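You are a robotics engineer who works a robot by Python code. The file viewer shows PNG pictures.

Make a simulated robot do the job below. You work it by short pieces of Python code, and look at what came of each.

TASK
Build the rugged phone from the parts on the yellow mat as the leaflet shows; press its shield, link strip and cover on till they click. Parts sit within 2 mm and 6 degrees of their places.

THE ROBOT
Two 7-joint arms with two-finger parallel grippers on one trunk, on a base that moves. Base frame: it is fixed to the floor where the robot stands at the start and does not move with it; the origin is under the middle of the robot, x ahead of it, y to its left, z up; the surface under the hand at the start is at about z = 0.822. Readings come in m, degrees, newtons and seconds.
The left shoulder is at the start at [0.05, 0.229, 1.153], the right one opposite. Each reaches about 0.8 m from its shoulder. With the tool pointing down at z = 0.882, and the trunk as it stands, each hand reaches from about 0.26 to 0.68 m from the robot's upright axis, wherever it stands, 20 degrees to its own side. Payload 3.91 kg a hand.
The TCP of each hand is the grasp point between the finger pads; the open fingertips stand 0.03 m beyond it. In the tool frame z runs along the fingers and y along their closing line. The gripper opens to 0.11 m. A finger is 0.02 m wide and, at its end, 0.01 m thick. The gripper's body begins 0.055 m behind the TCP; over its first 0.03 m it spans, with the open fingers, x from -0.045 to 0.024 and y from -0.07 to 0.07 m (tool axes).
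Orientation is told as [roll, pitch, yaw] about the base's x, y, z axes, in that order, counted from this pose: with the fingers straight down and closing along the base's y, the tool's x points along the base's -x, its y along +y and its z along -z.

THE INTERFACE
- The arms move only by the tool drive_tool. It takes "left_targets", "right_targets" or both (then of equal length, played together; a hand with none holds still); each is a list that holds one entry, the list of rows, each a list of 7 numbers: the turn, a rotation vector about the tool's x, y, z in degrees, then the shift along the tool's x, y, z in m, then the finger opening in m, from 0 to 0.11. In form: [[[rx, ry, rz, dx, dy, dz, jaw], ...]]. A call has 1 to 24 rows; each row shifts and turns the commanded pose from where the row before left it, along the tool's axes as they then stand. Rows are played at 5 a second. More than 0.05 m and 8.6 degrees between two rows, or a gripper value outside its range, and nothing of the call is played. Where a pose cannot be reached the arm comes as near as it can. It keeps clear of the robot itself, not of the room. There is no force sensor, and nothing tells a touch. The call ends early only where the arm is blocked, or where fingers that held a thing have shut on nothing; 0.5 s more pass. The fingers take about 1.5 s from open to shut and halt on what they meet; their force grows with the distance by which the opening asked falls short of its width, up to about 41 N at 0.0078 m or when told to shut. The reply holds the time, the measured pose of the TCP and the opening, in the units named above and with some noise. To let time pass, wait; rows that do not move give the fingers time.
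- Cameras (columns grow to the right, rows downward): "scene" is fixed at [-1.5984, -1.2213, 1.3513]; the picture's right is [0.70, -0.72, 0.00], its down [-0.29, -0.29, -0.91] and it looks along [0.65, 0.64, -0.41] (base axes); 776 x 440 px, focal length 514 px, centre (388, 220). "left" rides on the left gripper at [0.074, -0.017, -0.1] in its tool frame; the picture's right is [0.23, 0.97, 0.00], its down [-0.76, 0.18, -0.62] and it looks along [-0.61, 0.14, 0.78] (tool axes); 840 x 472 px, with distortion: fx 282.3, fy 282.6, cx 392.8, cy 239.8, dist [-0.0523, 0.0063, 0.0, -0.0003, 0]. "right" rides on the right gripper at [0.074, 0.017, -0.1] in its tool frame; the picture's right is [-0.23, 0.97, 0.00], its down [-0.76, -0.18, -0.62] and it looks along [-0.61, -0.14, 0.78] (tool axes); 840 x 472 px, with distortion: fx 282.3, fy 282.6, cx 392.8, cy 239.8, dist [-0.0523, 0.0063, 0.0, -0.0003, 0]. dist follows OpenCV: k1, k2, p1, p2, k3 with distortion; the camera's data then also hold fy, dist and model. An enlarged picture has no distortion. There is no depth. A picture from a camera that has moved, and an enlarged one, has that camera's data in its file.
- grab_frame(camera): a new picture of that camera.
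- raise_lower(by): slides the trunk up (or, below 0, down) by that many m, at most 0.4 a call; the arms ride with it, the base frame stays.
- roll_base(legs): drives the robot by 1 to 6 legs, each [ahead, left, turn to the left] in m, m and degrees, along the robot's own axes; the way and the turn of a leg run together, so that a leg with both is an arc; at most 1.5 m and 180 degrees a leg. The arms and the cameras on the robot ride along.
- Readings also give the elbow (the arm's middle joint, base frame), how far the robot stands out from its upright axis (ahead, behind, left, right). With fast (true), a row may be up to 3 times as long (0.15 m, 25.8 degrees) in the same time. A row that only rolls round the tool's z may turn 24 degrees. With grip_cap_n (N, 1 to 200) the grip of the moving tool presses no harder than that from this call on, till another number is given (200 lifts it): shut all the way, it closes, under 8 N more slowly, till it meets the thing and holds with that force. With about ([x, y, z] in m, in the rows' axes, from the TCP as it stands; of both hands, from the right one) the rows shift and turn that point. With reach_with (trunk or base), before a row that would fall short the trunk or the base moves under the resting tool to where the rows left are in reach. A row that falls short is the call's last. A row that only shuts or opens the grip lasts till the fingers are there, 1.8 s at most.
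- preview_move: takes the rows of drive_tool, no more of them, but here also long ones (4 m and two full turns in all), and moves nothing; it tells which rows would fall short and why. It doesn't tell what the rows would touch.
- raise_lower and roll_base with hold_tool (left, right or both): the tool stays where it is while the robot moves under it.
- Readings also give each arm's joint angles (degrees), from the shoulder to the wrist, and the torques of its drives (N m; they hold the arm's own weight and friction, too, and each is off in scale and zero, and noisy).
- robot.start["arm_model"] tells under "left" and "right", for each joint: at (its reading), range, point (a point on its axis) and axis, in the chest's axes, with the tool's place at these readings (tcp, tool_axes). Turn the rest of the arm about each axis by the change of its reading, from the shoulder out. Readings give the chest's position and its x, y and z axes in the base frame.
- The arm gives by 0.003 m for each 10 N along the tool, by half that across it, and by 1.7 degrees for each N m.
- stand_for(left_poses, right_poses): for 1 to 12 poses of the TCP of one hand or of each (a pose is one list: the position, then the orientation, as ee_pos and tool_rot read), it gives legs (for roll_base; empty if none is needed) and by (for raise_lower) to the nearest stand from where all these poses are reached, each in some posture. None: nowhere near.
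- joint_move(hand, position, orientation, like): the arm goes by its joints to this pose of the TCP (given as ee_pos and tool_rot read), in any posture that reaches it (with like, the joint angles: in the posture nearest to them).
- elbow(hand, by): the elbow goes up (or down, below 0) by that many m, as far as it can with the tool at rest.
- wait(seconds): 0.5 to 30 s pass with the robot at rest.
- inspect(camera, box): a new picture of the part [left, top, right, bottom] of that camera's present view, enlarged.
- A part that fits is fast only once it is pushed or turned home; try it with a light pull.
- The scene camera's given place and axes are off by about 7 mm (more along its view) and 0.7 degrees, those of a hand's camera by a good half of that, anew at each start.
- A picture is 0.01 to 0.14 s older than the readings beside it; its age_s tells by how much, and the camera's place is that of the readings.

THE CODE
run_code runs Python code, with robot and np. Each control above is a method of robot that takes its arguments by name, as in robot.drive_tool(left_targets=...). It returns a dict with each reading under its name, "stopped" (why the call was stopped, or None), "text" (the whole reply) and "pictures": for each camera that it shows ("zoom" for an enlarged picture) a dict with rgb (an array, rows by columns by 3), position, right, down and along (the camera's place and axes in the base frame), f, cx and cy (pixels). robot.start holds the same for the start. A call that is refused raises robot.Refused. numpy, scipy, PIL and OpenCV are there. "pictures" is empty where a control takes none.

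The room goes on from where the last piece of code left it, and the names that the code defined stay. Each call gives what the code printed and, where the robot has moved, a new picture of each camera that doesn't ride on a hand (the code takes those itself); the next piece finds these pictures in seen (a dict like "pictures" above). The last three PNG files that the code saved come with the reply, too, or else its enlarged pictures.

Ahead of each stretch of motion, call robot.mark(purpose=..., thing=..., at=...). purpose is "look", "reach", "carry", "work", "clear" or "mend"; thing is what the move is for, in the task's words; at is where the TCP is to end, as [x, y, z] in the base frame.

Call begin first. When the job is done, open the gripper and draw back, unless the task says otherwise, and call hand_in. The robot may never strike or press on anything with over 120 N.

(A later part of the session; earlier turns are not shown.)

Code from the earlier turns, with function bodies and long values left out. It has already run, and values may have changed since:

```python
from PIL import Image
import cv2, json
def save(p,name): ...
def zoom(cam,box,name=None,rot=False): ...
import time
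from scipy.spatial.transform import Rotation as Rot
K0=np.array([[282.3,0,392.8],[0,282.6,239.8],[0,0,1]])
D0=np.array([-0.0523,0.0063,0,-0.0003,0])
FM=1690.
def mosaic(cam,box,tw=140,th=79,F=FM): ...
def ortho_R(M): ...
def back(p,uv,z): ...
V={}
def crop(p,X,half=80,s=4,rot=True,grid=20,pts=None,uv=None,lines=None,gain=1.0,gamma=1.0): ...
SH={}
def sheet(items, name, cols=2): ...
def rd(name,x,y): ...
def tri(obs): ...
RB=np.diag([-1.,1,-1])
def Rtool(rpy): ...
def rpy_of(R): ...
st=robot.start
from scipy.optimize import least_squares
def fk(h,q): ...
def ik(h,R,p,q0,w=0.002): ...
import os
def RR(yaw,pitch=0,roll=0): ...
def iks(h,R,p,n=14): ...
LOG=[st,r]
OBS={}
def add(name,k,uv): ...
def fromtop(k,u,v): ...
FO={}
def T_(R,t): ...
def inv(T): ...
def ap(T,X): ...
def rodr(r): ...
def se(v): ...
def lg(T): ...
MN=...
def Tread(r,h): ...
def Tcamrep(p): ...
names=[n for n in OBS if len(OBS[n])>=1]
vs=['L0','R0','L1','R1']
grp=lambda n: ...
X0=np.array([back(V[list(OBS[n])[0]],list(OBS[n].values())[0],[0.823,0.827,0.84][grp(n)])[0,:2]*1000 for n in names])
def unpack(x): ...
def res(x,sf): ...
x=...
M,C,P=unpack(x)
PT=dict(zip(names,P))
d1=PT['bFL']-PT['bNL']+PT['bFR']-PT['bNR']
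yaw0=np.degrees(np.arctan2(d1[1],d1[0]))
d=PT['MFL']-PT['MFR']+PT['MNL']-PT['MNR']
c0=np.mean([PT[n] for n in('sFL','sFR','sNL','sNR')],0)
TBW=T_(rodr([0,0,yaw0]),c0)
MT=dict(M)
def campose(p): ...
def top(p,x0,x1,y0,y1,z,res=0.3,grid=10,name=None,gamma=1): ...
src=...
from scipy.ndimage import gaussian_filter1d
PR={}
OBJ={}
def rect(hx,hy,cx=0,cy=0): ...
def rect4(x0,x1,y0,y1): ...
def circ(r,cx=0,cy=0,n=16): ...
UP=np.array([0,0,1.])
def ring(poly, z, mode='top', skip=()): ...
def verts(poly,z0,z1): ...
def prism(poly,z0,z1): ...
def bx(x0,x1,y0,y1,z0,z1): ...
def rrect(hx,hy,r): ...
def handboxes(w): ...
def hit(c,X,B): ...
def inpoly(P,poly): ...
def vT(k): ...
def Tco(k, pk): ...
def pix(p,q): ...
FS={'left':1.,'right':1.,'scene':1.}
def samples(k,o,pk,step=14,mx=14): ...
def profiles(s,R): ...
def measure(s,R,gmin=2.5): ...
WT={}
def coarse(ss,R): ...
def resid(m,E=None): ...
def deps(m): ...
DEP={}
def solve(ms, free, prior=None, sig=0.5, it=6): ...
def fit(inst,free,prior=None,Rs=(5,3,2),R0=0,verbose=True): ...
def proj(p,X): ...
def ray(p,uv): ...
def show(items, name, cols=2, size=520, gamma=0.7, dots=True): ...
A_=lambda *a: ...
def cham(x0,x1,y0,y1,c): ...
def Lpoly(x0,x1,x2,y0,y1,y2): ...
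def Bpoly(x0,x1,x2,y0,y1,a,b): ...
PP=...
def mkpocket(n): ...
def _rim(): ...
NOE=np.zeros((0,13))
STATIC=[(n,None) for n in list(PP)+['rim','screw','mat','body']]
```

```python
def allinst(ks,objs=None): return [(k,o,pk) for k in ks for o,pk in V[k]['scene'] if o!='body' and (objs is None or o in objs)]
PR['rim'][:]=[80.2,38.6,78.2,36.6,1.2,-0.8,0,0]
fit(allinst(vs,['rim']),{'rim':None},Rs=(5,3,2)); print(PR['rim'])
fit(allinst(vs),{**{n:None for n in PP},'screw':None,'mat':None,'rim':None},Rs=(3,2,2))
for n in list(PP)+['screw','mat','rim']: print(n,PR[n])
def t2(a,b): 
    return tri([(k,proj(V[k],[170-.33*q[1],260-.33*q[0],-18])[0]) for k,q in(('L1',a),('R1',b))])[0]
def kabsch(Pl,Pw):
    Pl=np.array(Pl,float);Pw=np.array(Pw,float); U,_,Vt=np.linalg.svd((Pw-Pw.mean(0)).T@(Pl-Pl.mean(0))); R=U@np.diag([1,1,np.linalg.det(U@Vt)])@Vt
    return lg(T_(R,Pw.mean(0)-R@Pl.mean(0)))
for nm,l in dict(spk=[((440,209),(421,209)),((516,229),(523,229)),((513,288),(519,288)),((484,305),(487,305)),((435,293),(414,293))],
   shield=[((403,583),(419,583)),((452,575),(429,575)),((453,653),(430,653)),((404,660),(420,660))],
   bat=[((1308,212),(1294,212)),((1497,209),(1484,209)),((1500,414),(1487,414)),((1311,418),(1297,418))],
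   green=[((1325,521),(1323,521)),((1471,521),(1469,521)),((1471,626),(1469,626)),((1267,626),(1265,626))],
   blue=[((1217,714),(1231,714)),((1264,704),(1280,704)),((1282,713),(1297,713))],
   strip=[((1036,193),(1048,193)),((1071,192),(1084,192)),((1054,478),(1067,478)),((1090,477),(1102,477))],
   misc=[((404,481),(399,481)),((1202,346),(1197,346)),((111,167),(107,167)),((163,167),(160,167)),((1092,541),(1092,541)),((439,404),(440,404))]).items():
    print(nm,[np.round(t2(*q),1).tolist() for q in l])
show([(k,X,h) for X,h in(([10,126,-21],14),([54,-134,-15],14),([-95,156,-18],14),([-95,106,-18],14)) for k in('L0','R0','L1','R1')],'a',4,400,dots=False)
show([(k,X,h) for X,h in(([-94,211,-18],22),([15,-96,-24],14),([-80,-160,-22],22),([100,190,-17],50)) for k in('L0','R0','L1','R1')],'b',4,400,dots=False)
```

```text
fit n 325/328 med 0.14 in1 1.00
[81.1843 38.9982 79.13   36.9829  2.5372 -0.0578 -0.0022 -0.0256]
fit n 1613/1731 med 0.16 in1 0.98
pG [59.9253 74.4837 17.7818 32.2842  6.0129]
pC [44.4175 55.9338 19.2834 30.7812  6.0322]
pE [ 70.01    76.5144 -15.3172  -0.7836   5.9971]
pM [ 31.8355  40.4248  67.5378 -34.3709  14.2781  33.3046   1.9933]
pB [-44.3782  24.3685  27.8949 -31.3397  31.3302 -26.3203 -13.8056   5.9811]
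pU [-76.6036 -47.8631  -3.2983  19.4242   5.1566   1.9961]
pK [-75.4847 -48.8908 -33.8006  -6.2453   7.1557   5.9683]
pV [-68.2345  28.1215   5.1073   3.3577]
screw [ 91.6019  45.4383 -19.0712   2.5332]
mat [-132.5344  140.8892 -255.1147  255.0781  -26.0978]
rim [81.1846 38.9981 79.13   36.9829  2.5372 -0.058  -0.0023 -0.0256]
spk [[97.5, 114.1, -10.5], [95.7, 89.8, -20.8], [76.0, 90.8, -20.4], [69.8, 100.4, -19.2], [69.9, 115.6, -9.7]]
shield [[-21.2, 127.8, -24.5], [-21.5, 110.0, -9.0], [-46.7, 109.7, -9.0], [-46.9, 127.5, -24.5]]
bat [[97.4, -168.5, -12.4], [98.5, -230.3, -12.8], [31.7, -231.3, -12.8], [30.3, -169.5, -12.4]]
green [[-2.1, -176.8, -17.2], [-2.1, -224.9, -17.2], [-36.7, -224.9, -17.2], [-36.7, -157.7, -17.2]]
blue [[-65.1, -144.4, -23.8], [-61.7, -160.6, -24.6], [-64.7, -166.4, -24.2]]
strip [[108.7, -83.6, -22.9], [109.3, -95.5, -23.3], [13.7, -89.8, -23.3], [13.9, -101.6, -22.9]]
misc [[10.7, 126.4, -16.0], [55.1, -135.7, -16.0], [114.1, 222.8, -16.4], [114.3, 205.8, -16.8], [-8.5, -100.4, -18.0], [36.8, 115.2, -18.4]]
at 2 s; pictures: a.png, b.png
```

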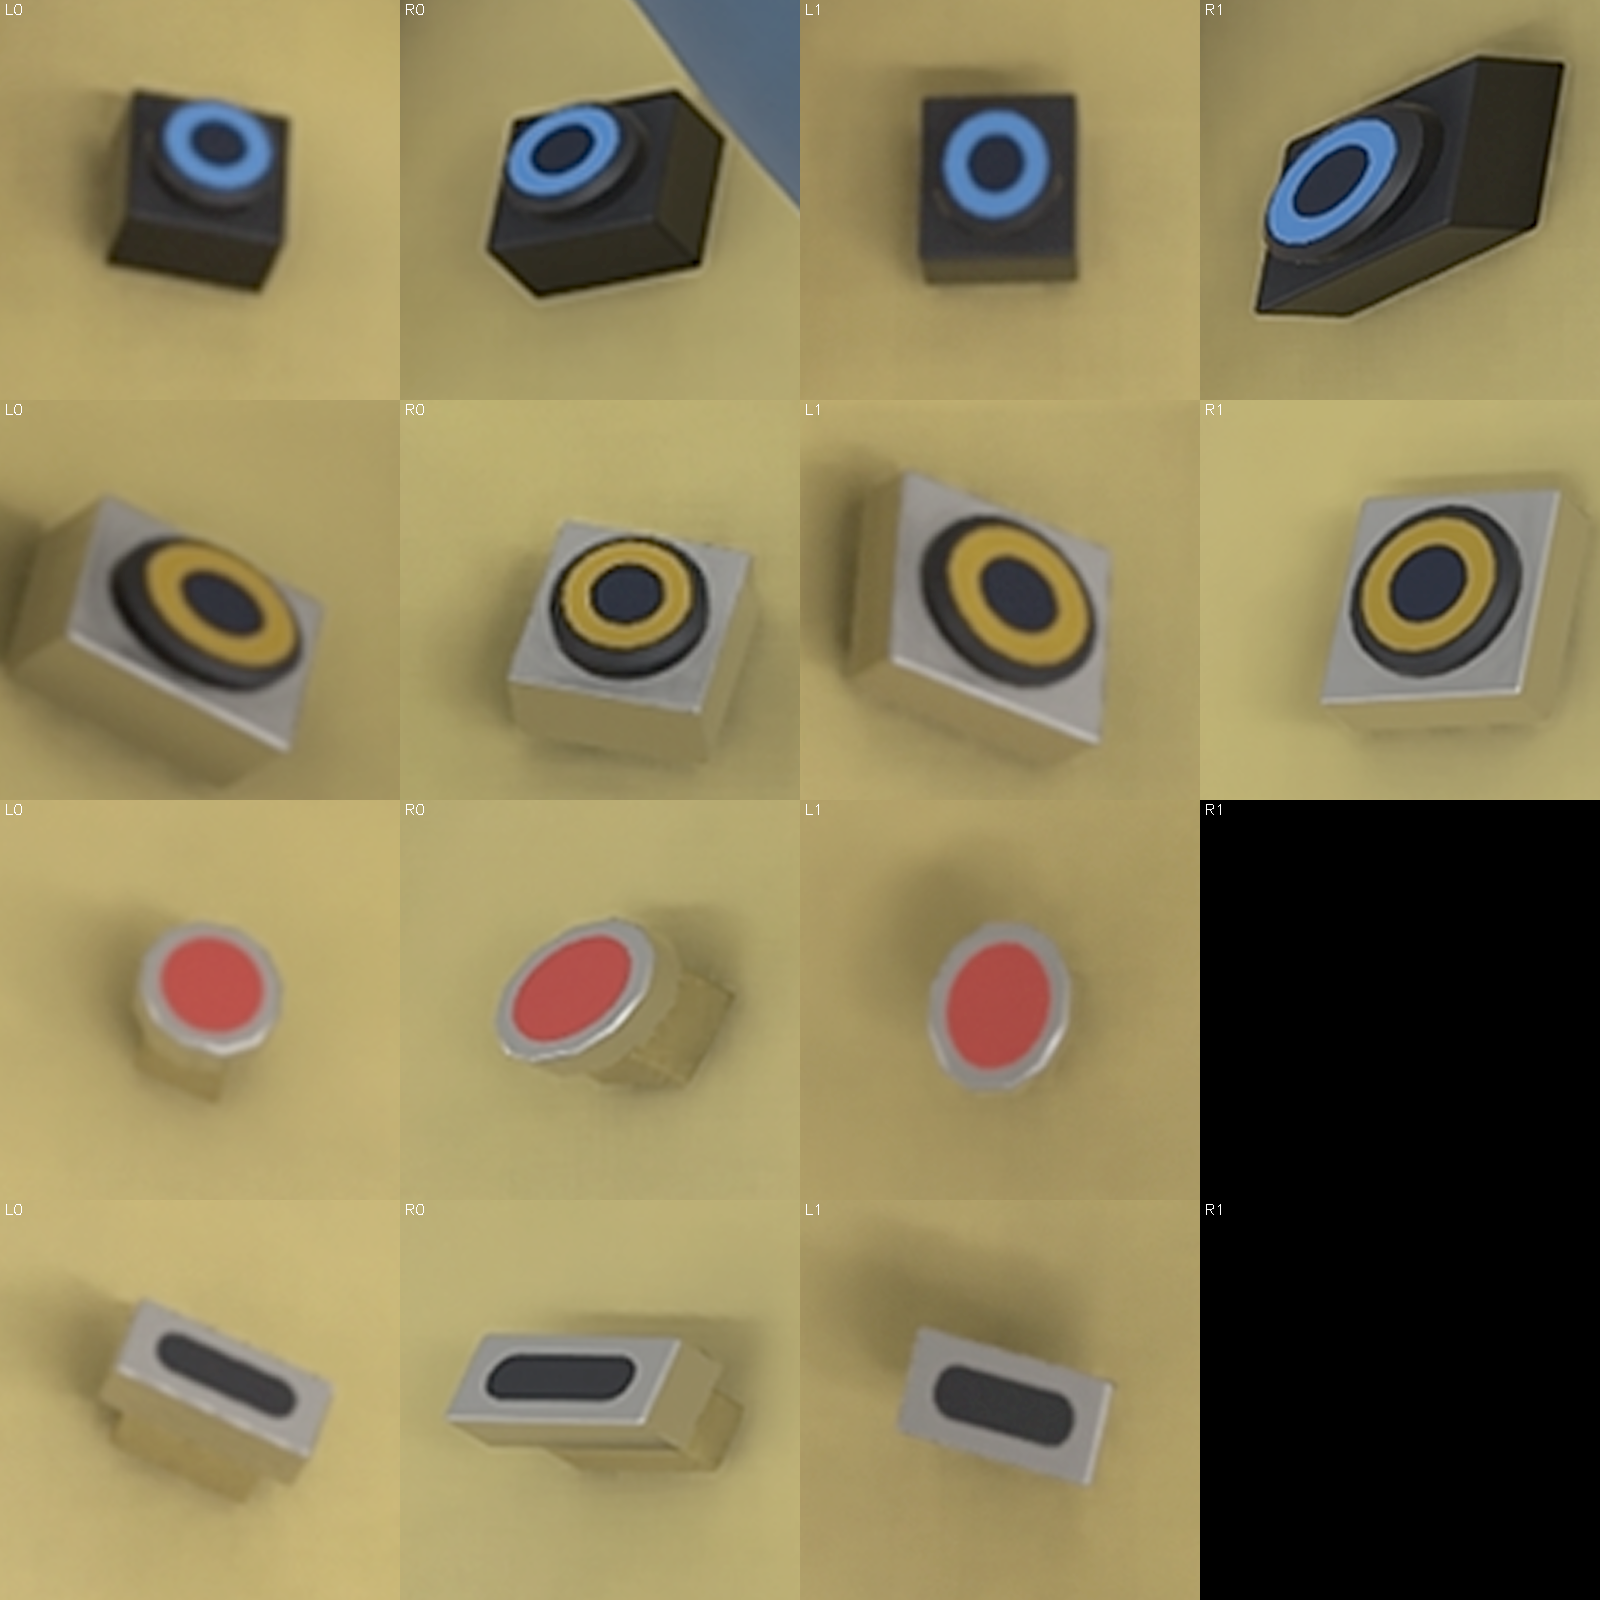

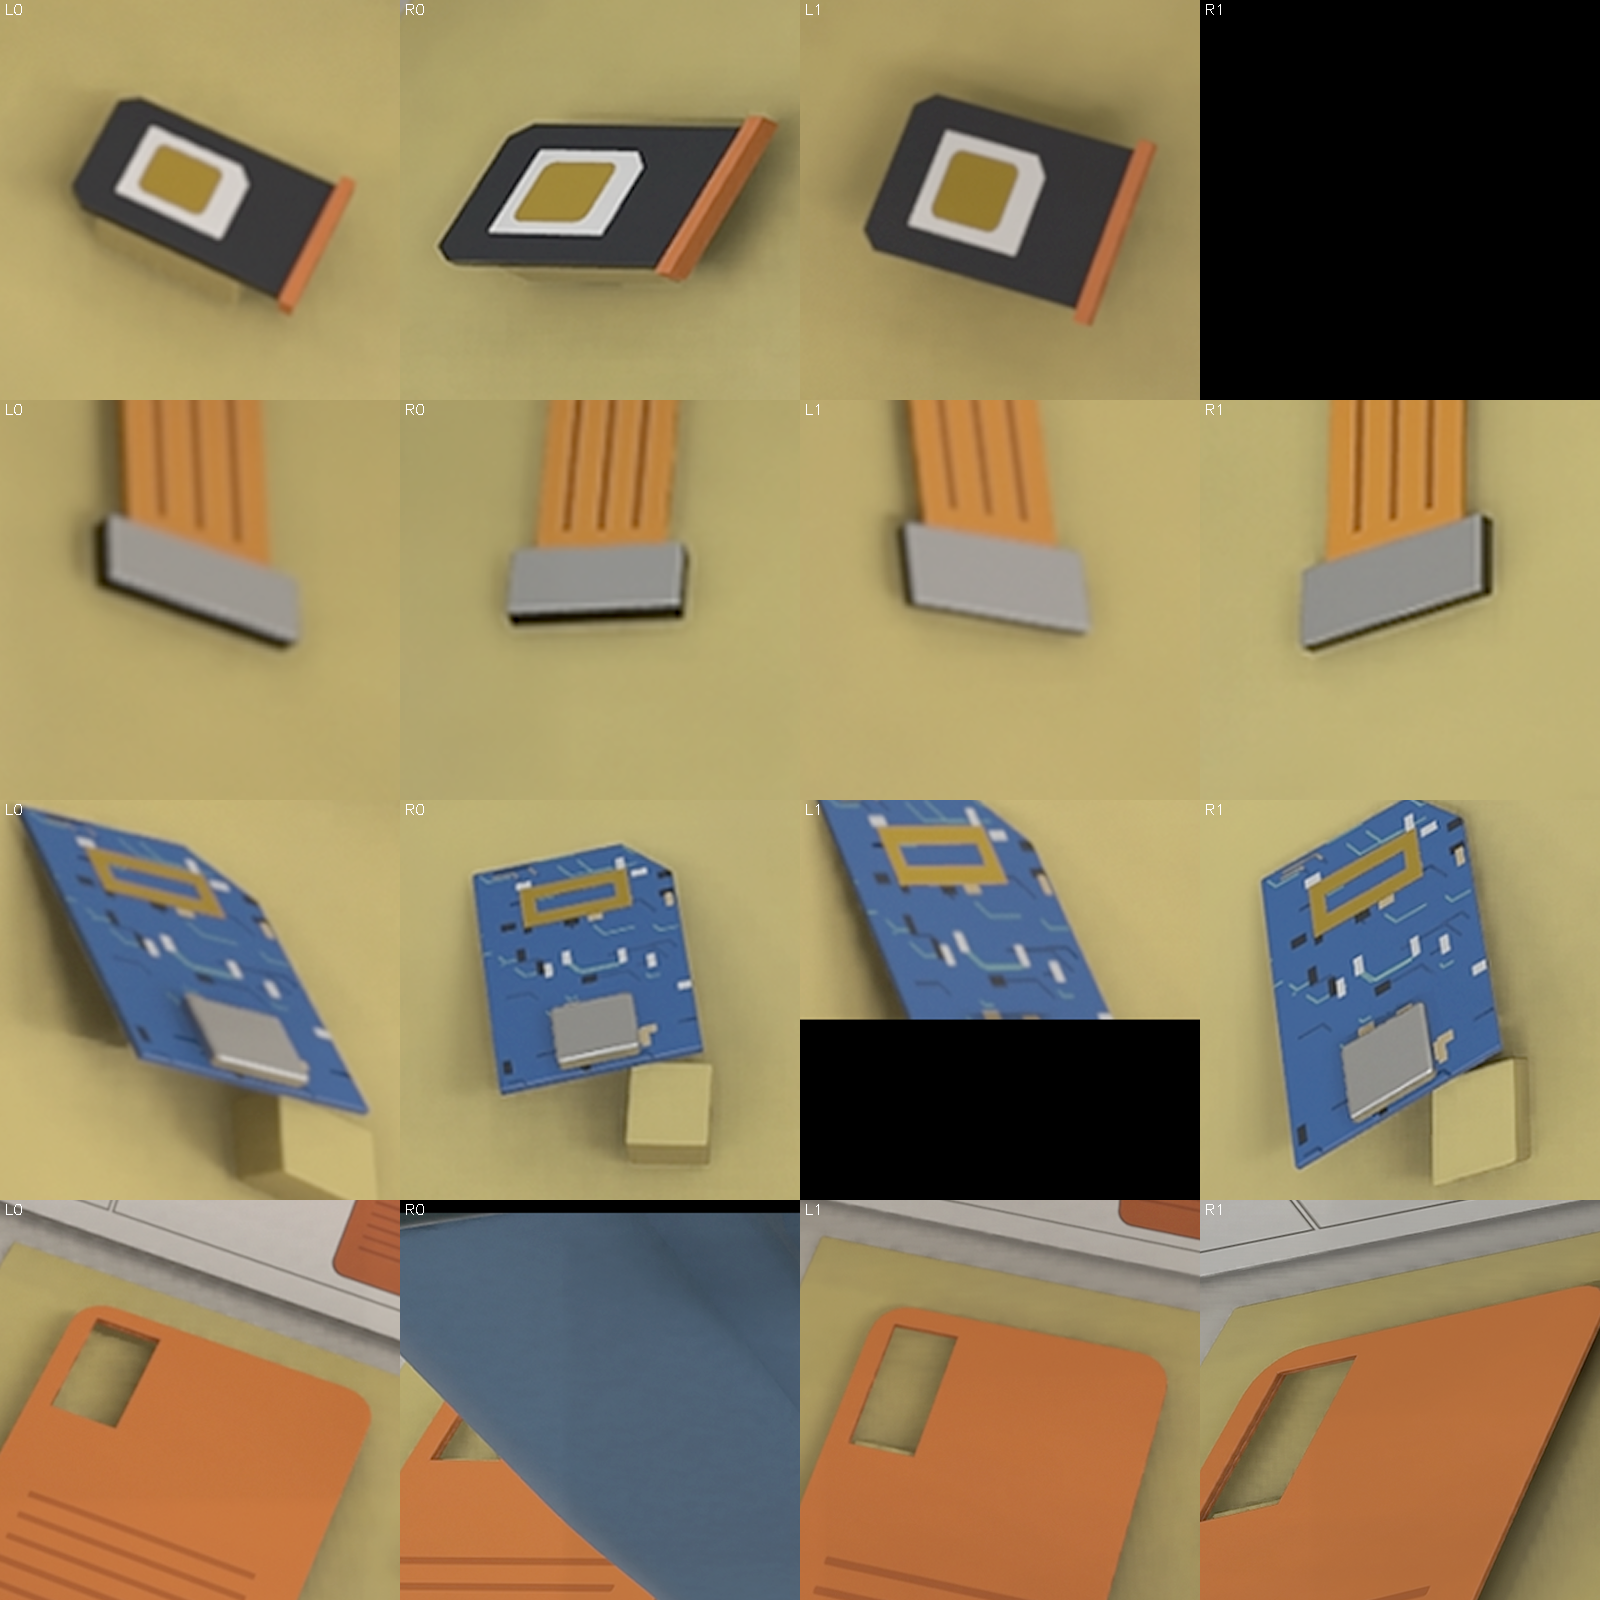

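```python
src=r'''
def sbox(hx,hy,t,cx=0,cy=0): return bx(cx-hx,cx+hx,cy-hy,cy+hy,-t,0)
def _spk():
    hx,hy,c,t,gx,gy,ga,gb,gz=PR['spk']
    return np.r_[prism(cham(-hx,hx,-hy,hy,c),-t,0),ring(rrect(ga,gb,2.6)+[gx,gy],gz,'flat',(1,3,5,7))],[bx(-hx,hx-c,-hy,hy,-t,0),bx(-hx,hx,-hy+c,hy,-t,0)],None
def _shield():
    hx,hy,t,a,b,r=PR['shield']
    return np.concatenate([prism(rect(hx,hy),-t,0)]+[ring(circ(r,i*a,j*b,6),0,'flat') for i in(1,-1) for j in(-1,0,1)]),[sbox(hx,hy,t)],None
def mkcam(n):
    def f():
        h,t,r1,r2,z=PR[n]; q=r1*0.85
        return np.r_[prism(rect(h,h),-t,0),ring(circ(r1),z,'flat'),ring(circ(r2,n=10),z,'flat')],[sbox(h,h,t),bx(-q,q,-q,q,-1,z-0.1)],None
    return f
def _mot():
    r,t,r1=PR['mot']; return np.r_[ring(circ(r,n=12),0,'back'),ring(circ(r1),0,'flat')],[sbox(r*.8,r*.8,t)],None
def _ear():
    hx,hy,t,a,b=PR['ear']; an=np.radians(np.linspace(0,180,5)); hl=np.c_[a*np.cos(an),b+a*np.sin(an)]
    return np.r_[prism(rect(hx,hy),-t,0),ring(np.r_[hl,-hl],0,'flat')],[sbox(hx,hy,t)],None
def _bat():
    hx,hy,t,a,b,c,d,z=PR['bat']; return np.r_[prism(rect(hx,hy),-t,0),ring(rect4(a,b,c,d),z,'flat')],[sbox(hx,hy,t),bx(a,b,c,d,-t,z)],None
def _green():
    hx,hy,x1,y1,t=PR['green'][:5]; g=PR['green'][5:]
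    return np.r_[prism(Lpoly(-hx,x1,hx,-hy,y1,hy),-t,0),ring(rect(g[2],g[3],g[0],g[1]),0,'flat'),ring(rect(g[2]-g[4],g[3]-g[4],g[0],g[1]),0,'flat'),ring(rect(g[7],g[8],g[5],g[6]),0,'flat')],[bx(-hx,hx,-hy,y1,-t,0),bx(-hx,x1,-hy,hy,-t,0)],None
def _blue():
    hx,hy,c,t,gx,gy,ga,gb=PR['blue']
    return np.r_[prism(cham(-hx,hx,-hy,hy,c),-t,0),ring(rect(ga,gb,gx,gy),0,'flat')],[bx(-hx,hx-c,-hy,hy,-t,0),bx(-hx,hx,-hy+c,hy,-t,0)],None
def _strip():
    L,a,b,t,w,z,t2=PR['strip']
    return np.r_[prism(rect(a,b,L),-t,0),prism(rect(a,b,-L),-t,0),ring(rect(L-a,w),z,'top',(0,2)),ring(rect(L-a,w),z-t2,'front',(0,2))],[sbox(a,b,t,L),sbox(a,b,t,-L),bx(-L,L,-w,w,z-t2,z)],None
def _cover():
    hx,hy,t,a,b,c,d=PR['cover']; sk=(1,3,5,7)
    return np.r_[ring(rrect(hx,hy,12),0,'top',sk),ring(rrect(hx,hy,12),-t,'front',sk),ring(rect4(a,b,c,d),0,'flat')],[bx(-hx+3,a,-hy+3,hy-3,-t,0),bx(-hx+10,a,-hy,hy,-t,0),bx(-hx,hx,-hy+10,c,-t,0),bx(-hx+10,hx-10,-hy,c,-t,0),bx(a,hx-10,d,hy,-t,0),bx(b,hx,c,hy-10,-t,0)],None
def _sim():
    hx,hy,c,t,fx,fy,fz,fb,ca,cb,cc,cd,cz=PR['sim']
    poly=np.array([[hx,-hy],[hx,hy-c],[hx-c,hy],[-hx+c,hy],[-hx,hy-c],[-hx,-hy]])
    return np.r_[ring(poly,0,'top',(5,)),ring(poly,-t,'front',(5,)),prism(rect4(-fx,fx,-hy-fy,-hy),-fb,fz),ring(cham(ca,cb,cc,cd,1.7),cz,'flat')],[sbox(hx,hy-c,t),bx(-fx,fx,-hy-fy,-hy,-fb,fz)],None
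OBJ.update(spk=_spk,shield=_shield,bcam=mkcam('bcam'),gcam=mkcam('gcam'),mot=_mot,ear=_ear,bat=_bat,green=_green,blue=_blue,strip=_strip,cover=_cover,sim=_sim)
def ypr(v): return Rot.from_rotvec(np.radians(v[:3])).as_euler('ZYX',degrees=True)
def rep(n,pk=None):
    pk=pk or 'w.'+n; print(n,'pos',np.round(PR[pk][3:],2),'ypr',np.round(ypr(PR[pk]),2),'dim',np.round(PR[n],2))
'''
open('lib2.py','w').write(src); exec(src)
def ts(name,*qs): return tri([rd(name,*q) for q in qs])[0]
PR['spk']=A_(13,13.5,7,5.6,-2.5,2,5,8,0.1); PR['w.spk']=kabsch([[-13,13.5,0],[13,13.5,0],[13,-6.5,0],[-13,-13.5,0]],[[97.5,114.1,-10.5],[95.7,89.8,-20.8],[76,90.8,-20.4],[69.9,115.6,-9.7]])
PR['shield']=A_(11.5,13.2,2.4,7,9,0.6); PR['w.shield']=kabsch([[-11.5,13,0],[11.5,13,0],[11.5,-13,0],[-11.5,-13,0]],[[-21.2,127.8,-24.5],[-21.5,110,-9],[-46.7,109.7,-9],[-46.9,127.5,-24.5]])
PR['bcam']=A_(5.5,7.5,3.7,2,2.5); PR['w.bcam']=kabsch([[5.5,-5.5,0],[-5.5,-5.5,0],[-5.5,5.5,0]],[ts('a',(290,118),(677,91),(1077,94),(1479,56)),ts('a',(284,244),(654,218),(1077,256),(1448,222)),ts('a',(124,216),(487,251),(920,256),(1257,311))])
PR['gcam']=A_(7,7.5,4.7,2.6,2.5); PR['w.gcam']=kabsch([[7,7,0],[7,-7,0],[-7,-7,0],[-7,7,0]],[ts('a',(107,495),(566,520),(906,470),(1366,499)),ts('a',(323,606),(752,556),(1111,551),(1561,490)),ts('a',(290,752),(698,713),(1101,744),(1520,692)),ts('a',(68,638),(510,680),(891,660),(1322,703))])
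PR['mot']=A_(4.9,3.4,3.6); PR['w.mot']=np.r_[0,0,0,ts('a',(212,985),(572,988),(999,1005))]
PR['ear']=A_(3,7,6,1.7,3.3); PR['w.ear']=kabsch([[3,7,0],[3,-7,0],[-3,-7,0],[-3,7,0]],[ts('a',(143,1298),(486,1335),(921,1326)),ts('a',(333,1384),(680,1340),(1114,1383)),ts('a',(308,1456),(643,1424),(1090,1485)),ts('a',(116,1369),(447,1419),(898,1430))])
PR['bat']=A_(34,31,5.5,28.5,37.5,-26,-14,0.1); PR['w.bat']=A_(0,0,1.0,64.5,-199.9,-12.5)
PR['green']=A_(17.5,33.5,-9.5,14.5,1, 1.5,-16,12.5,14.5,1,-13.5,8.5,2.5,6); PR['w.green']=A_(0,0,0,-19.4,-191.3,-17.2)
PR['blue']=A_(14,11,5,1,9,0,2.5,6); PR['w.blue']=kabsch([[14,11,0],[14,-6,0],[-14,-11,0],[-14,11,0]],[ts('b',(22,806),(473,874),(1261,879)),ts('b',(186,846),(622,845)),ts('b',(369,1110),(702,1047),(1503,1048)),ts('b',(140,1055),(501,1090),(1297,1166))])
PR['strip']=A_(45,2.6,6,3,4.6,-0.3,1); PR['w.strip']=A_(0,0,3.7,61.4,-92.6,-23.1)
PR['cover']=A_(81,39,1.5,42.5,75.5,16.5,33.5); PR['w.cover']=A_(0,0,0.5,39,188.7,-16.6)
PR['sim']=A_(7.5,13,1.5,2,8.5,1.6,0.3,2.3,-4.4,4.4,-4,8.3,0.2)
PR['w.sim']=kabsch([[7.5,11.5,0],[-7.5,11.5,0],[-7.5,-13,0],[7.5,-13,0]],[ts('b',(140,97),(534,124),(937,94)),ts('b',(79,204),(449,260),(872,250)),ts('b',(280,297),(660,264),(1077,308)),ts('b',(336,188),(742,128),(1135,150))])
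PARTS=['spk','mot','ear','bcam','gcam','blue','green','shield','bat','strip','cover','sim']
for k in vs: V[k]['scene']=list(STATIC)+[(n,'w.'+n) for n in PARTS]
for n in PARTS:
    d0=PR[n].copy()
    fit(allinst(vs,[n]),{'w.'+n:None if n!='mot' else [3,4,5]},Rs=(4,3),verbose=False)
    fit(allinst(vs,[n]),{'w.'+n:None if n!='mot' else [3,4,5],n:None},prior=lambda:(PR[n]-d0)*0.5,Rs=(4,3,2,2)); rep(n)
show([(k,PR['w.'+n][3:],h) for n,h,ks in(('spk',26,('L0','L1','R1')),('shield',22,('L0',)),('green',42,('R0',)),('blue',24,('R0',)),('sim',22,('R0',)),('bat',50,('R0',)),('gcam',15,('R0',)),('ear',15,('R0',)),('cover',95,('L1',)),('strip',55,('R0',))) for k in ks],'a',4,450)
```

```text
fit n 148/148 med 0.17 in1 0.97
spk pos [ 83.08 102.93 -14.83] ypr [-94.6   22.87  -1.39] dim [13.01 13.44  6.99  5.64 -1.94  2.    4.63  8.11  0.45]
fit n 66/66 med 0.16 in1 1.00
mot pos [-95.37 155.41 -14.47] ypr [0. 0. 0.] dim [4.75 3.4  3.59]
fit n 83/85 med 0.25 in1 0.96
ear pos [-95.37 105.3  -12.36] ypr [ 0.03 -0.92  1.48] dim [2.99 6.92 5.65 1.55 3.56]
fit n 147/148 med 0.23 in1 0.92
bcam pos [ 10.97 126.34 -18.47] ypr [14.15 -0.3   0.85] dim [5.43 6.74 3.48 2.03 2.73]
fit n 190/195 med 0.20 in1 0.96
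gcam pos [  54.95 -135.65  -18.56] ypr [-10.57  -0.14   0.14] dim [6.95 6.53 4.45 2.61 2.86]
fit n 164/165 med 0.24 in1 0.95
blue pos [ -76.27 -158.15  -20.46] ypr [13.32 15.09  0.45] dim [14.27 11.05  5.1   0.01  9.   -0.05  2.5   6.05]
fit n 602/618 med 0.47 in1 0.82
green pos [ -19.52 -191.1   -16.77] ypr [ 0.06 -0.15  0.23] dim [ 17.55  33.63  -9.49  14.57   0.91   1.85 -16.11  12.56  14.66   1.16 -13.45   8.5    2.59   6.11]
fit n 214/219 med 0.28 in1 0.95
shield pos [-33.87 118.85 -16.62] ypr [-91.34 -40.92   0.89] dim [11.37 12.98  2.09  7.02  9.03  0.53]
fit n 353/353 med 0.22 in1 0.94
bat pos [  64.17 -199.62  -12.79] ypr [ 1.2  -0.02  0.41] dim [ 33.93  31.04   5.41  28.23  37.22 -25.68 -14.56   0.71]
fit n 273/274 med 0.17 in1 0.99
strip pos [ 61.32 -92.53 -23.08] ypr [3.95 0.03 0.01] dim [45.18  2.55  6.01  1.9   4.48 -0.31 -0.  ]
fit n 334/338 med 0.26 in1 0.91
cover pos [ 38.84 188.55 -16.33] ypr [0.63 0.13 0.01] dim [81.33 39.13  0.91 42.64 75.95 16.54 33.64]
fit n 160/161 med 0.23 in1 0.92
sim pos [-93.87 210.92 -16.41] ypr [ 0.02 -0.91  0.36] dim [ 7.53 12.99  1.73  1.04  8.5   1.7   1.05  1.38 -4.5   4.58 -4.34  8.26  0.44]
at 2 s; pictures: a.png
```

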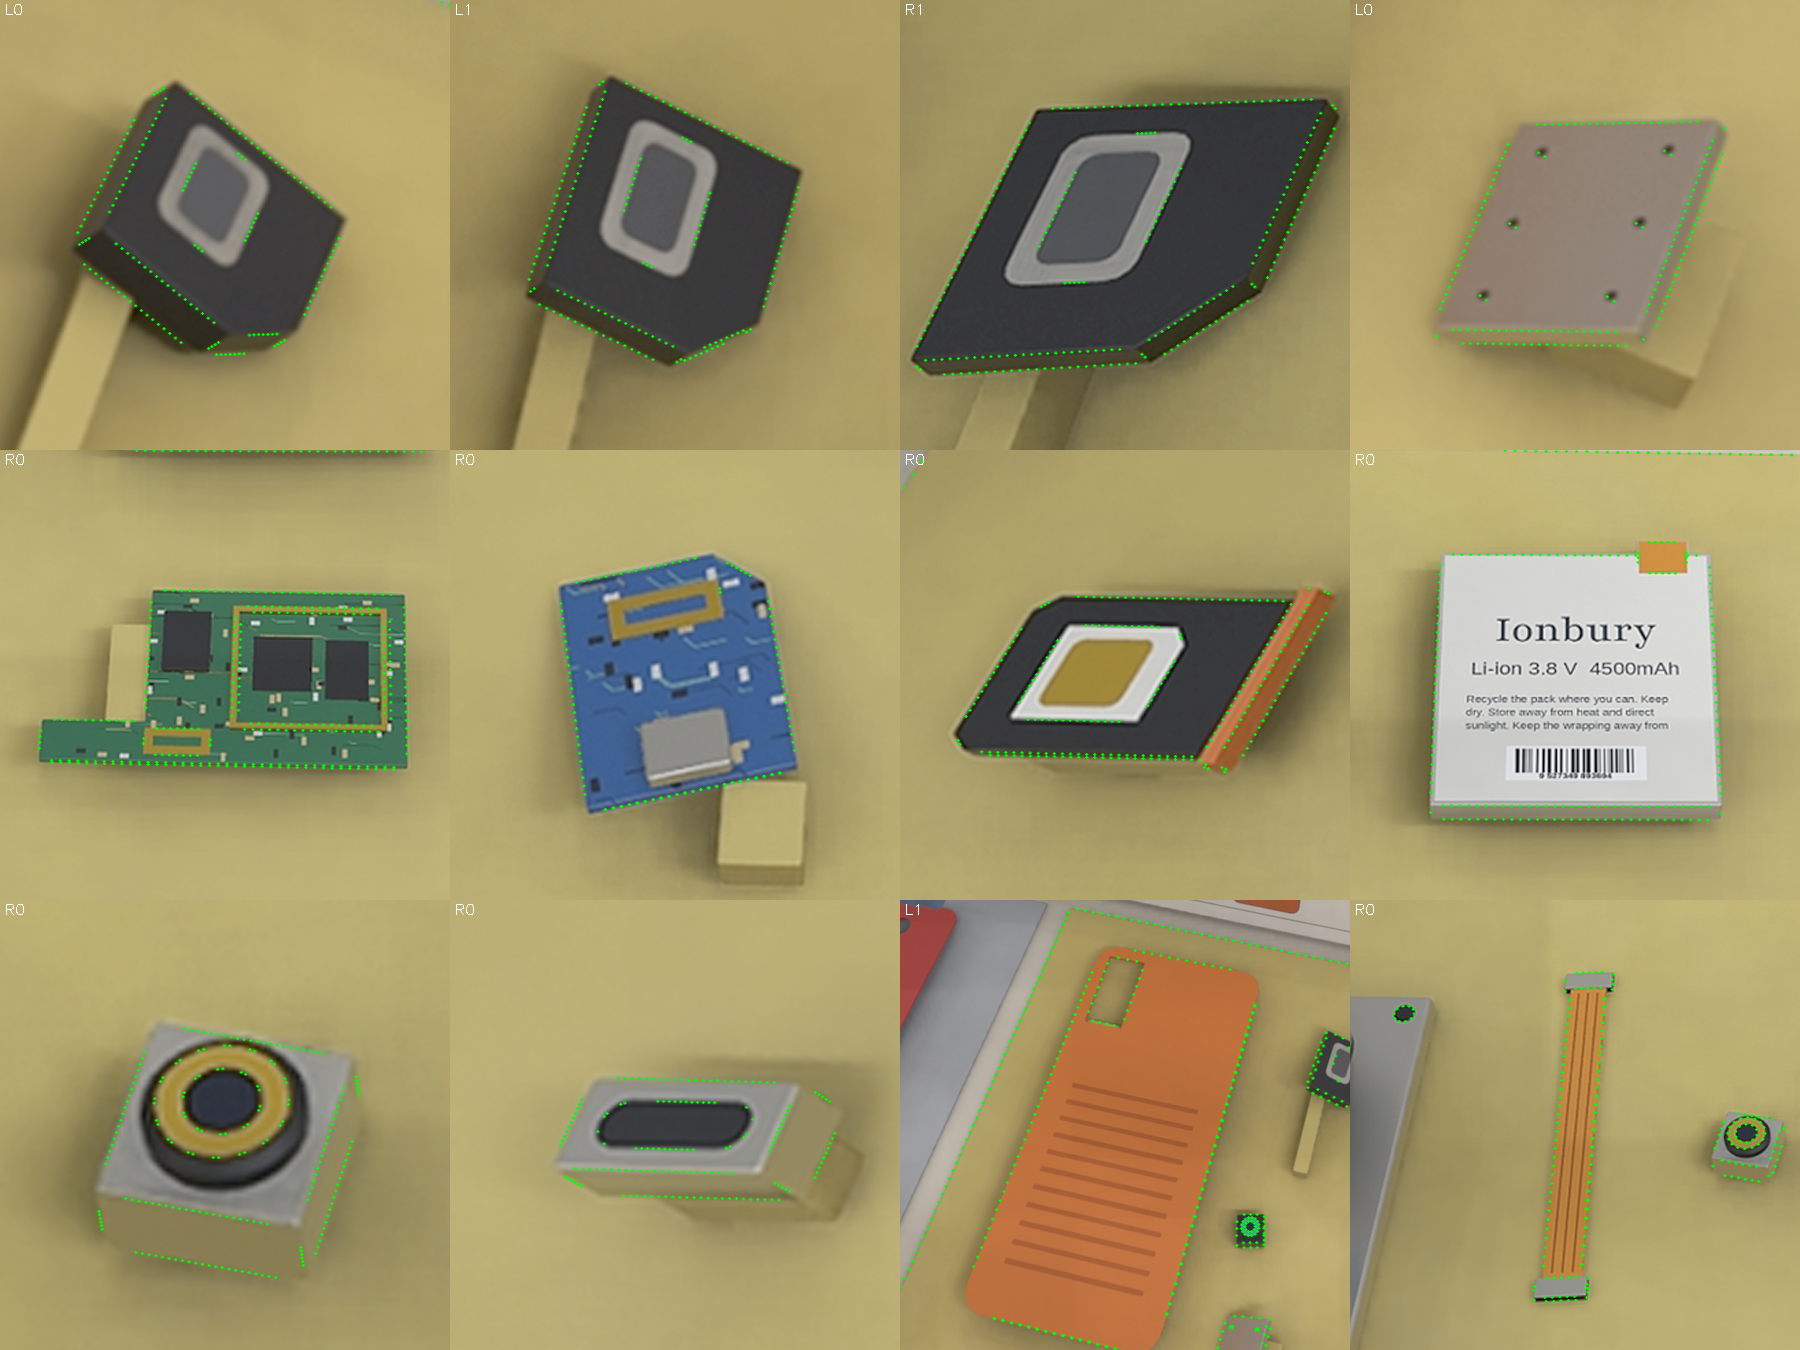

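```python
PR['spk'][4]=-3; PR['spk'][6]=5.6; PR['spk'][8]=0.2; PR['blue'][3]=1.1; PR['strip'][6]=0.6
WT.update(green=0.5,blue=0.6,strip=0.7,bat=0.7,sim=0.7,shield=0.7,ear=0.7,cover=0.7)
src=r'''
def posefree(n): return [3,4,5] if n=='mot' else None
def bundle(ks,fs=False):
    inst=[i for i in allinst(ks) if i[2] is None or i[2][0]!='@']
    free={'v.'+k:None for k in ks}; objs={i[1] for i in inst}
    for o in objs: free[o]=None
    for _,o,pk in inst:
        if pk: free[pk]=posefree(o)
    d0={o:PR[o].copy() for o in objs}; s0=PR['screw'][0]+PR['screw'][1]
    pri=lambda: np.r_[np.concatenate([(PR[o]-d0[o])*1.0 for o in objs]),(PR['screw'][0]+PR['screw'][1]-s0)*300]
    fit(inst,free,pri,Rs=(2.5,2))
def rescale(s):
    for k in PR:
        if k[:2] in('v.','w.','p.'): PR[k][3:]*=s
        elif k[0]!='@' and k in OBJ and not k.startswith('fing'): PR[k]*=s
    for k in V:
        if 'v.'+k in PR: V[k]['T']=vT(k)
def handeye(ks,apply=True):
    global TBW
    def un(x): return {'left':MN['left']@se(x[0:6]),'right':MN['right']@se(x[6:12])},T_(rodr([0,0,x[12]]),x[13:16]),1+x[16]/100
    def f(x):
        M,Tb,s=un(x); o=[]
        for k in ks:
            h=V[k]['cam']; T=vT(k); T[:3,3]*=s; Tt=Tb@T@inv(M[h]); a=Tread(V[k]['rd'],h); b=Tcamrep(V[k]); Tc=Tt@MN[h]@se(np.r_[0,0,0,x[18],x[19]*(1 if h=='left' else -1),x[20]])
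            o.append(np.r_[lg(Tt@inv(a))[:3]/0.1,(Tt[:3,3]-a[:3,3])/0.6,lg(Tc@inv(b))[:3]/0.06,(Tc[:3,3]-b[:3,3])/0.5])
        for h in M:
            w=x[17]; q=ap(inv(M[h]),[[w,-55.1,29.85],[-w,-55.1,29.85],[w,55.1,29.85],[-w,55.1,29.85]]); o.append(((q[:,:2]/q[:,2:]*FS[h]-FO[h])*FM).ravel()/2)
        o.append(x[:12]/np.r_[[0.4]*3,[4]*3,[0.4]*3,[4]*3]); o.append(x[18:21]/0.7)
        return np.concatenate(o)
    s=least_squares(f,np.r_[np.zeros(12),lg(TBW)[2:],0,9.6,0,0,0]); x=s.x; sd=np.sqrt(np.diag(np.linalg.inv(s.jac.T@s.jac)))
    print('L',np.round(x[:6],2),'R',np.round(x[6:12],2),'W',np.round(x[12:16],2),'scale%% %.3f+-%.3f'%(x[16],sd[16]),np.round(x[17:],2))
    handeye.r=s.fun[:12*len(ks)].reshape(-1,12)*np.r_[[.1]*3,[.6]*3,[.06]*3,[.5]*3]; print('rms',np.round(np.sqrt((handeye.r**2).mean(0)),2),'fing',np.round(s.fun[12*len(ks):12*len(ks)+16]*2,1))
    if apply:
        M,TBW,sc=un(x); MT.update(M); rescale(sc)
        for k in ks: V[k]['hands'][0]=(MT[V[k]['cam']],V[k]['hands'][0][1])
def toolT(k): return vT(k)@inv(MT[V[k]['cam']])
TIP=T_(np.eye(3),[0,0,30])
def desc(T):
    a=Rot.from_matrix(T[:3,:3]@RB).as_euler('ZYX',degrees=True); return 'tip %s ypr %s'%(np.round((T@TIP)[:3,3],2),np.round(a,2))
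def tipT(x,y,z,yaw,pitch=0,roll=0): return T_(RR(yaw,pitch,roll),[x,y,z])@inv(TIP)
def up(T,d): return T_(np.eye(3),[0,0,d])@T
def bk(T,d): return T@T_(np.eye(3),[0,0,-d])
def lerp(A,B,t):
    A=A@TIP;B=B@TIP; return T_(A[:3,:3]@rodr(lg(inv(A)@B)[:3]*t),A[:3,3]+(B[:3,3]-A[:3,3])*t)@inv(TIP)
def gd(A,B):
    d=lg(inv(A)@B); return max(np.linalg.norm(d[3:]),np.linalg.norm(d[:3])*5.3)
def dense(W,blend):
    out=[W[0]]; cur=W[0]
    for i in range(1,len(W)):
        if i<len(W)-1 and blend>0:
            dd=lambda A,B:max(np.linalg.norm((A@TIP-B@TIP)[:3,3]),1e-6)
            a=lerp(W[i],W[i-1],min(0.5,blend/dd(W[i],W[i-1]))); b=lerp(W[i],W[i+1],min(0.5,blend/dd(W[i],W[i+1])))
            out+=[lerp(cur,a,t) for t in np.linspace(0,1,21)[1:]]+[lerp(lerp(a,W[i],t),lerp(W[i],b,t),t) for t in np.linspace(0,1,13)[1:]]; cur=b
        else: out+=[lerp(cur,W[i],t) for t in np.linspace(0,1,21)[1:]]; cur=W[i]
    return out
def timed(W,v,acc,blend):
    D=dense(W,blend); s=np.r_[0,np.cumsum([gd(a,b)+1e-9 for a,b in zip(D,D[1:])])]; S=s[-1]
    g=np.linspace(0,S,400); m=(g[1:]+g[:-1])/2; t=np.r_[0,np.cumsum(np.diff(g)/np.minimum(v,np.sqrt(2*acc*np.minimum(m,S-m))))]
    def at(fr):
        x=np.interp(fr*t[-1],t,g); i=min(np.searchsorted(s,x,side='right')-1,len(D)-2); return lerp(D[i],D[i+1],(x-s[i])/(s[i+1]-s[i]))
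    return t[-1],at
def mkrows(paths,jaw,v,acc,blend,jaw_from=0):
    tm={h:timed([CUR[h]]+list(W),v,acc,blend) for h,W in paths.items()}; n=max(1,int(np.ceil(max(t for t,_ in tm.values())*5))); rows={}
    for h,(_,at) in tm.items():
        P=[at(i/n) for i in range(n+1)]; rows[h]=[]
        for i,(a,b) in enumerate(zip(P,P[1:])):
            d=lg(inv(a)@b); j=jaw.get(h,JAW[h]) if i>=jaw_from else JAW[h]; rows[h].append([float(x) for x in np.r_[d[:3],d[3:]/1000,j/1000]])
    return rows,n
def note(r):
    global RD
    RD=r; LOG.append(r)
    if r['stopped']: print('STOPPED',r['stopped'])
    ex=[l for l in r['text'].split('\n') if l.split(':')[0] not in r]
    if ex: print(ex)
def status(h): print(h,'read',desc(inv(TBW)@Tread(RD,h)),'w %.1f'%(RD[h+'_width']*1000),'q',np.round(RD[h+' angles'.replace(' ','_joint ')]).astype(int),'t',RD['clock'])
def go(left=None,right=None,jl=None,jr=None,v=200,acc=350,blend=20,preview=False,jaw_from=0,**kw):
    paths={h:(W if isinstance(W,list) else [W]) for h,W in(('left',left),('right',right)) if W is not None}
    jaw={h:j for h,j in(('left',jl),('right',jr)) if j is not None}
    rows,n=mkrows(paths,jaw,v,acc,blend,jaw_from)
    if preview:
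        if n>24: rows,n2=mkrows(paths,jaw,v*n/20,acc*(n/20)**2,blend)
        print(n,'rows:',robot.preview_move(**{h+'_targets':[r] for h,r in rows.items()})['text']); return
    nc=(n+23)//24; cut=np.linspace(0,n,nc+1).round().astype(int)
    for a,b in zip(cut,cut[1:]):
        r=robot.drive_tool(**{h+'_targets':[rw[a:b]] for h,rw in rows.items()},**kw); note(r)
        if r['stopped']: break
    for h in paths:
        JAW[h]=jaw.get(h,JAW[h]); Tr=inv(TBW)@Tread(RD,h); CMD[h]=CMD[h]@inv(CUR[h])@paths[h][-1]; CUR[h]=paths[h][-1]; AIM[h]=CUR[h]
        if r['stopped']: CUR[h]=Tr; CMD[h]=Tr
        status(h)
    if r['stopped']: raise RuntimeError('stopped: '+str(r['stopped']))
    return r
def grip(h,j,cap=None):
    kw={} if cap is None else dict(grip_cap_n=cap)
    r=robot.drive_tool(**{h+'_targets':[[[0,0,0,0,0,0,j/1000]]]},**kw); JAW[h]=j; note(r); status(h)
def rawuv(T,X):
    q=ap(inv(T),X); q=q[q[:,2]>20]; q=q[np.linalg.norm(q[:,:2],axis=1)/q[:,2]<2.2]
    return cv2.projectPoints(q,np.zeros(3),np.zeros(3),K0,D0)[0].reshape(-1,2)
NV=[2]
def look(h,box=None,mate=None,R0=24,loc=True,quiet=False):
    k=h[0].upper()+str(NV[0]); NV[0]+=1
    p=mosaic(h,box or [150,0,650,300]); V[k]=p; p['rd']=RD; p['scene']=list(SCENE); p['mate']=mate; p['cmd']=CMD[h].copy()
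    T=inv(TBW)@Tcamrep(p)@inv(MN[h])@MT[h]; PR['v.'+k]=lg(T); p['T']=T; o='left' if h=='right' else 'right'
    if mate is None: p['scene']=[(n,pk) for n,pk in p['scene'] if not(pk and pk[0]=='@' and pk[1]!=h[0])]
    p['hands']=[(MT[h],RD[h+'_width']*1000),(inv(CUR[o])@T,RD[o+'_width']*1000)]
    if loc: locate(k,R0,quiet)
    return k
def locate(k,R0=24,quiet=False,skip=()):
    h=V[k]['cam']; inst=[i for i in allinst([k]) if (i[2] is None or i[2][0]!='@') and i[1] not in skip and i[1] not in LOOSE]
    out=fit(inst,{'v.'+k:None},Rs=(7,4,2.5,2),R0=R0,verbose=False); CUR[h]=toolT(k)
    print(k,out,desc(CUR[h]),'| vs aim',np.round((CUR[h]@TIP-AIM[h]@TIP)[:3,3],2),np.round(lg(CUR[h]@inv(AIM[h]))[:3],2),'| vs cmd',np.round((CUR[h]@TIP-CMD[h]@TIP)[:3,3],2))
LOOSE=set()
'''
open('lib3.py','w').write(src); exec(src)
t0=time.time(); bundle(vs); print(time.time()-t0); handeye(vs)
for n in list(PP)+['screw','mat','rim']: print(n,np.round(PR[n],2))
RD=LOG[-1]; SCENE=list(STATIC)+[(n,'w.'+n) for n in PARTS]
CUR={'left':toolT('L1'),'right':toolT('R1')}; CMD={h:CUR[h].copy() for h in CUR}; AIM=dict(CMD); JAW={'left':110,'right':110}
for h in CUR: print(desc(CUR[h]))
# leaflet top right corner on the plane y=72
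uvn=cv2.undistortPoints(np.array([[[840-103,472-124]]],float),K0,D0)[0,0]; T=vT('R1'); d=T[:3,:3]@np.r_[uvn,1]; print('leaflet top',T[:3,3]+d*(72-T[1,3])/d[1])
def graspT(n,yaw,depth,dx=0,dy=0): return se(PR['w.'+n])@tipT(dx,dy,-depth,yaw)
G=graspT('spk',180,2); print(desc(G))
go(left=bk(G,70),jl=36,preview=True)
HR=tipT(35,-205,45,-10.5)
go(right=HR,jr=24,preview=True)
go(right=[HR,tipT(55,-136,-20,-10),tipT(67,25,5,0)],jr=24,preview=True)
```

```text
fit n 4379/4545 med 0.15 in1 0.96
2.4957783222198486
L [-0.04 -0.32 -0.05  0.44 -2.12 -1.42] R [-0.09 -0.    0.07  2.28 -2.64  2.64] W [ -14.41  606.52 -142.22  844.22] scale% -0.062+-0.104 [ 9.61  0.33 -0.57  0.42]
rms [0.07 0.06 0.06 0.48 0.56 0.41 0.01 0.06 0.02 0.6  0.56 0.32] fing [-0.4  1.1 -0.1  1.2  0.9 -2.1 -0.4  0.4  0.3  1.4  0.2 -0.3 -0.7 -0.2 -0.2 -1.4]
pG [59.93 74.46 17.81 32.32  5.99]
pC [44.43 55.93 19.31 30.81  6.01]
pE [ 69.98  76.48 -15.27  -0.74   5.99]
pM [ 31.83  40.42  67.48 -34.34  14.32  33.34   2.01]
pB [-44.32  24.39  27.88 -31.32  31.33 -26.3  -13.79   6.  ]
pU [-76.49 -47.82  -3.29  19.36   5.22   2.03]
pK [-75.41 -48.83 -33.81  -6.26   7.17   6.  ]
pV [-68.17  28.06   5.08   3.44]
screw [ 91.54  45.41 -19.09   2.54]
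mat [-132.41  140.61 -254.76  254.93  -25.82]
rim [81.14 39.   79.06 36.96  2.45 -0.11  0.03 -0.  ]
tip [-27.49  88.86 287.55] ypr [-0.1   0.03 -0.03]
tip [ -30.68 -297.58  282.62] ypr [-0.2  -0.05  0.04]
leaflet top [299.3335  72.     238.3334]
tip [ 83.05 103.7  -16.6 ] ypr [ 85.43 -22.92   1.44]
15 rows: every row is in reach
10 rows: every row is in reach
16 rows: right hand would fall short: row 9, 10, 11, 12, 13, 14, 15, 16 (row 9: joint 1, 2 at its end (1 is at the shoulder); short by 0.019 m and 0.0 degrees; another posture of the arm reaches the last pose; with reach_with the robot looks for a place from which the rows are in reach)
at 2 s; pictures: scene
```

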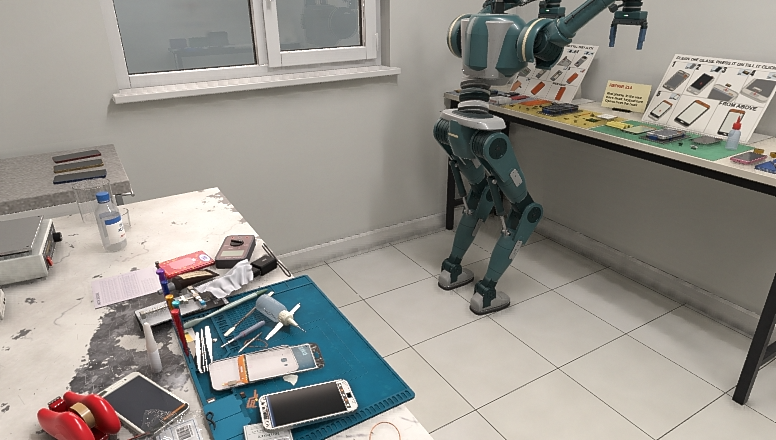

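```python
def chestT(): return T_(ortho_R(np.array(RD['chest axes']).T),np.array(RD['chest position'])*1000)
def ikW(h,T,q0):
    Tc=inv(chestT())@TBW@T; return ik(h,Tc[:3,:3],Tc[:3,3]/1000,np.array(q0,float))
def fkW(h,q):
    R,p,pts,_=fk(h,q); A=inv(TBW)@chestT(); return A@T_(R,p*1000),ap(A,pts*1000)
HR=tipT(20,-210,65,-10.5)
q0=np.array(RD['right_joint angles']); q1,e=ikW('right',HR,[90,42,-95,100,-95,80,-128]); print(np.round(q1),e)
for t in np.linspace(0,1,7):
    T,pts=fkW('right',q0+(q1-q0)*t); print(desc(T),np.round(pts[3]))
PK=tipT(-62.1,-20,3,180)
go(left=[bk(G,70),G,up(G,45),up(PK,25),PK,up(PK,20),tipT(-95,155,-16,180),tipT(-68,28,3,180),tipT(-95,105,-14,180),tipT(73,-8,3,180)],jl=36,preview=True)
for T in(G,PK,tipT(-95,155,-16,180),tipT(73,-8,3,180)): print(ikW('left',T,[88,12,-104,102,-95,76,20]))
```

```text
[  94.   48. -100.  104.  -89.   83. -114.] 1.902611995923997e-05
tip [ -30.64 -296.48  282.47] ypr [-0.17 -0.05  0.08] [-294. -442.  511.]
tip [ -53.04 -405.63  263.31] ypr [-21.3   -2.85   6.37] [-364. -493.  463.]
tip [ -69.84 -444.07  198.42] ypr [-33.43   1.84  14.41] [-392. -525.  388.]
tip [ -57.54 -410.22  126.17] ypr [-34.98   8.7   19.48] [-370. -535.  314.]
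tip [ -28.84 -331.63   79.41] ypr [-28.69  11.97  19.83] [-308. -523.  269.]
tip [  -3.52 -251.65   61.93] ypr [-19.4    8.99  13.66] [-231. -491.  271.]
tip [  20. -210.   65.] ypr [-10.5  -0.    0. ] [-166. -443.  322.]
43 rows: every row is in reach
(array([  87.6734,    7.2439, -110.756 ,   67.938 ,  -95.5351,   89.6706,  -31.9587]), np.float64(5.281080191362463e-05))
(array([  88.1588,   10.947 , -103.5596,  100.9807,  -94.5484,   76.7111,   90.9497]), np.float64(2.7210718593680693e-05))
(array([  79.8585,   46.1684, -100.6611,  124.8606, -106.2935,   79.5012,   81.0298]), np.float64(4.978145868324143e-05))
(array([ 85.6407,   6.3324, -99.7835,  69.3303, -90.4911,  78.863 ,  63.5873]), np.float64(3.7399274652021204e-05))
at 2 s; pictures: scene
```

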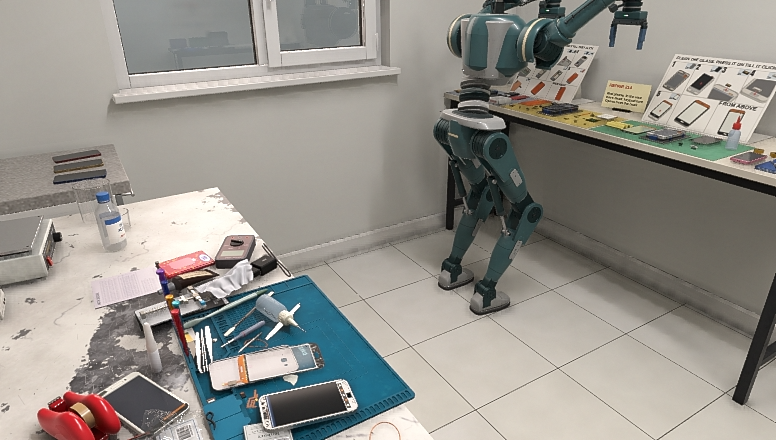

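```python
def mark(purpose,thing,T): robot.mark(purpose=purpose,thing=thing,at=[round(float(a)/1000,4) for a in (TBW@T)[:3,3]])
mark('reach','gold-ringed camera',HR)
Tb=TBW@HR
r=robot.joint_move(hand='right',position=[float(a)/1000 for a in Tb[:3,3]],orientation=[float(a) for a in rpy_of(Tb[:3,:3])],like=[float(a) for a in q1]); note(r)
CUR['right']=CMD['right']=AIM['right']=HR; status('right')
mark('reach','speaker',G)
go(left=bk(G,60),jl=36); status('right')
kl=look('left',[60,0,760,320],R0=30); kr=look('right',[230,40,840,360],R0=30)
for k in(kl,kr): Image.fromarray(V[k]['rgb']).resize((V[k]['rgb'].shape[1]//4,V[k]['rgb'].shape[0]//4),Image.LANCZOS).rotate(180).save(k[0]+'.png')
```

```text
right read tip [  18.78 -209.86   63.38] ypr [-10.29   0.    -0.1 ] w 109.9 q [  93   48  -98  104  -90   84 -114] t 6.6
left read tip [81.95 80.05 38.61] ypr [ 85.61 -23.2    1.4 ] w 36.5 q [  93    5 -109   68  -91   94  -32] t 10.1
right read tip [  18.83 -210.     63.58] ypr [-10.29   0.     0.  ] w 109.9 q [  93   48  -98  104  -90   84 -114] t 10.1
L2 n 549/1172 med 0.65 in1 0.66 tip [84.51 81.36 37.16] ypr [ 85.52 -22.67   1.35] | vs aim [ 1.82  1.07 -1.49] [-0.26 -0.06  0.06] | vs cmd [ 1.82  1.07 -1.49]
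R3 n 888/968 med 0.28 in1 0.88 tip [  20.89 -210.67   64.28] ypr [-10.35  -0.02   0.03] | vs aim [ 0.89 -0.67 -0.72] [ 0.02 -0.02  0.15] | vs cmd [ 0.89 -0.67 -0.72]
at 10 s; pictures: scene, L.png, R.png
```

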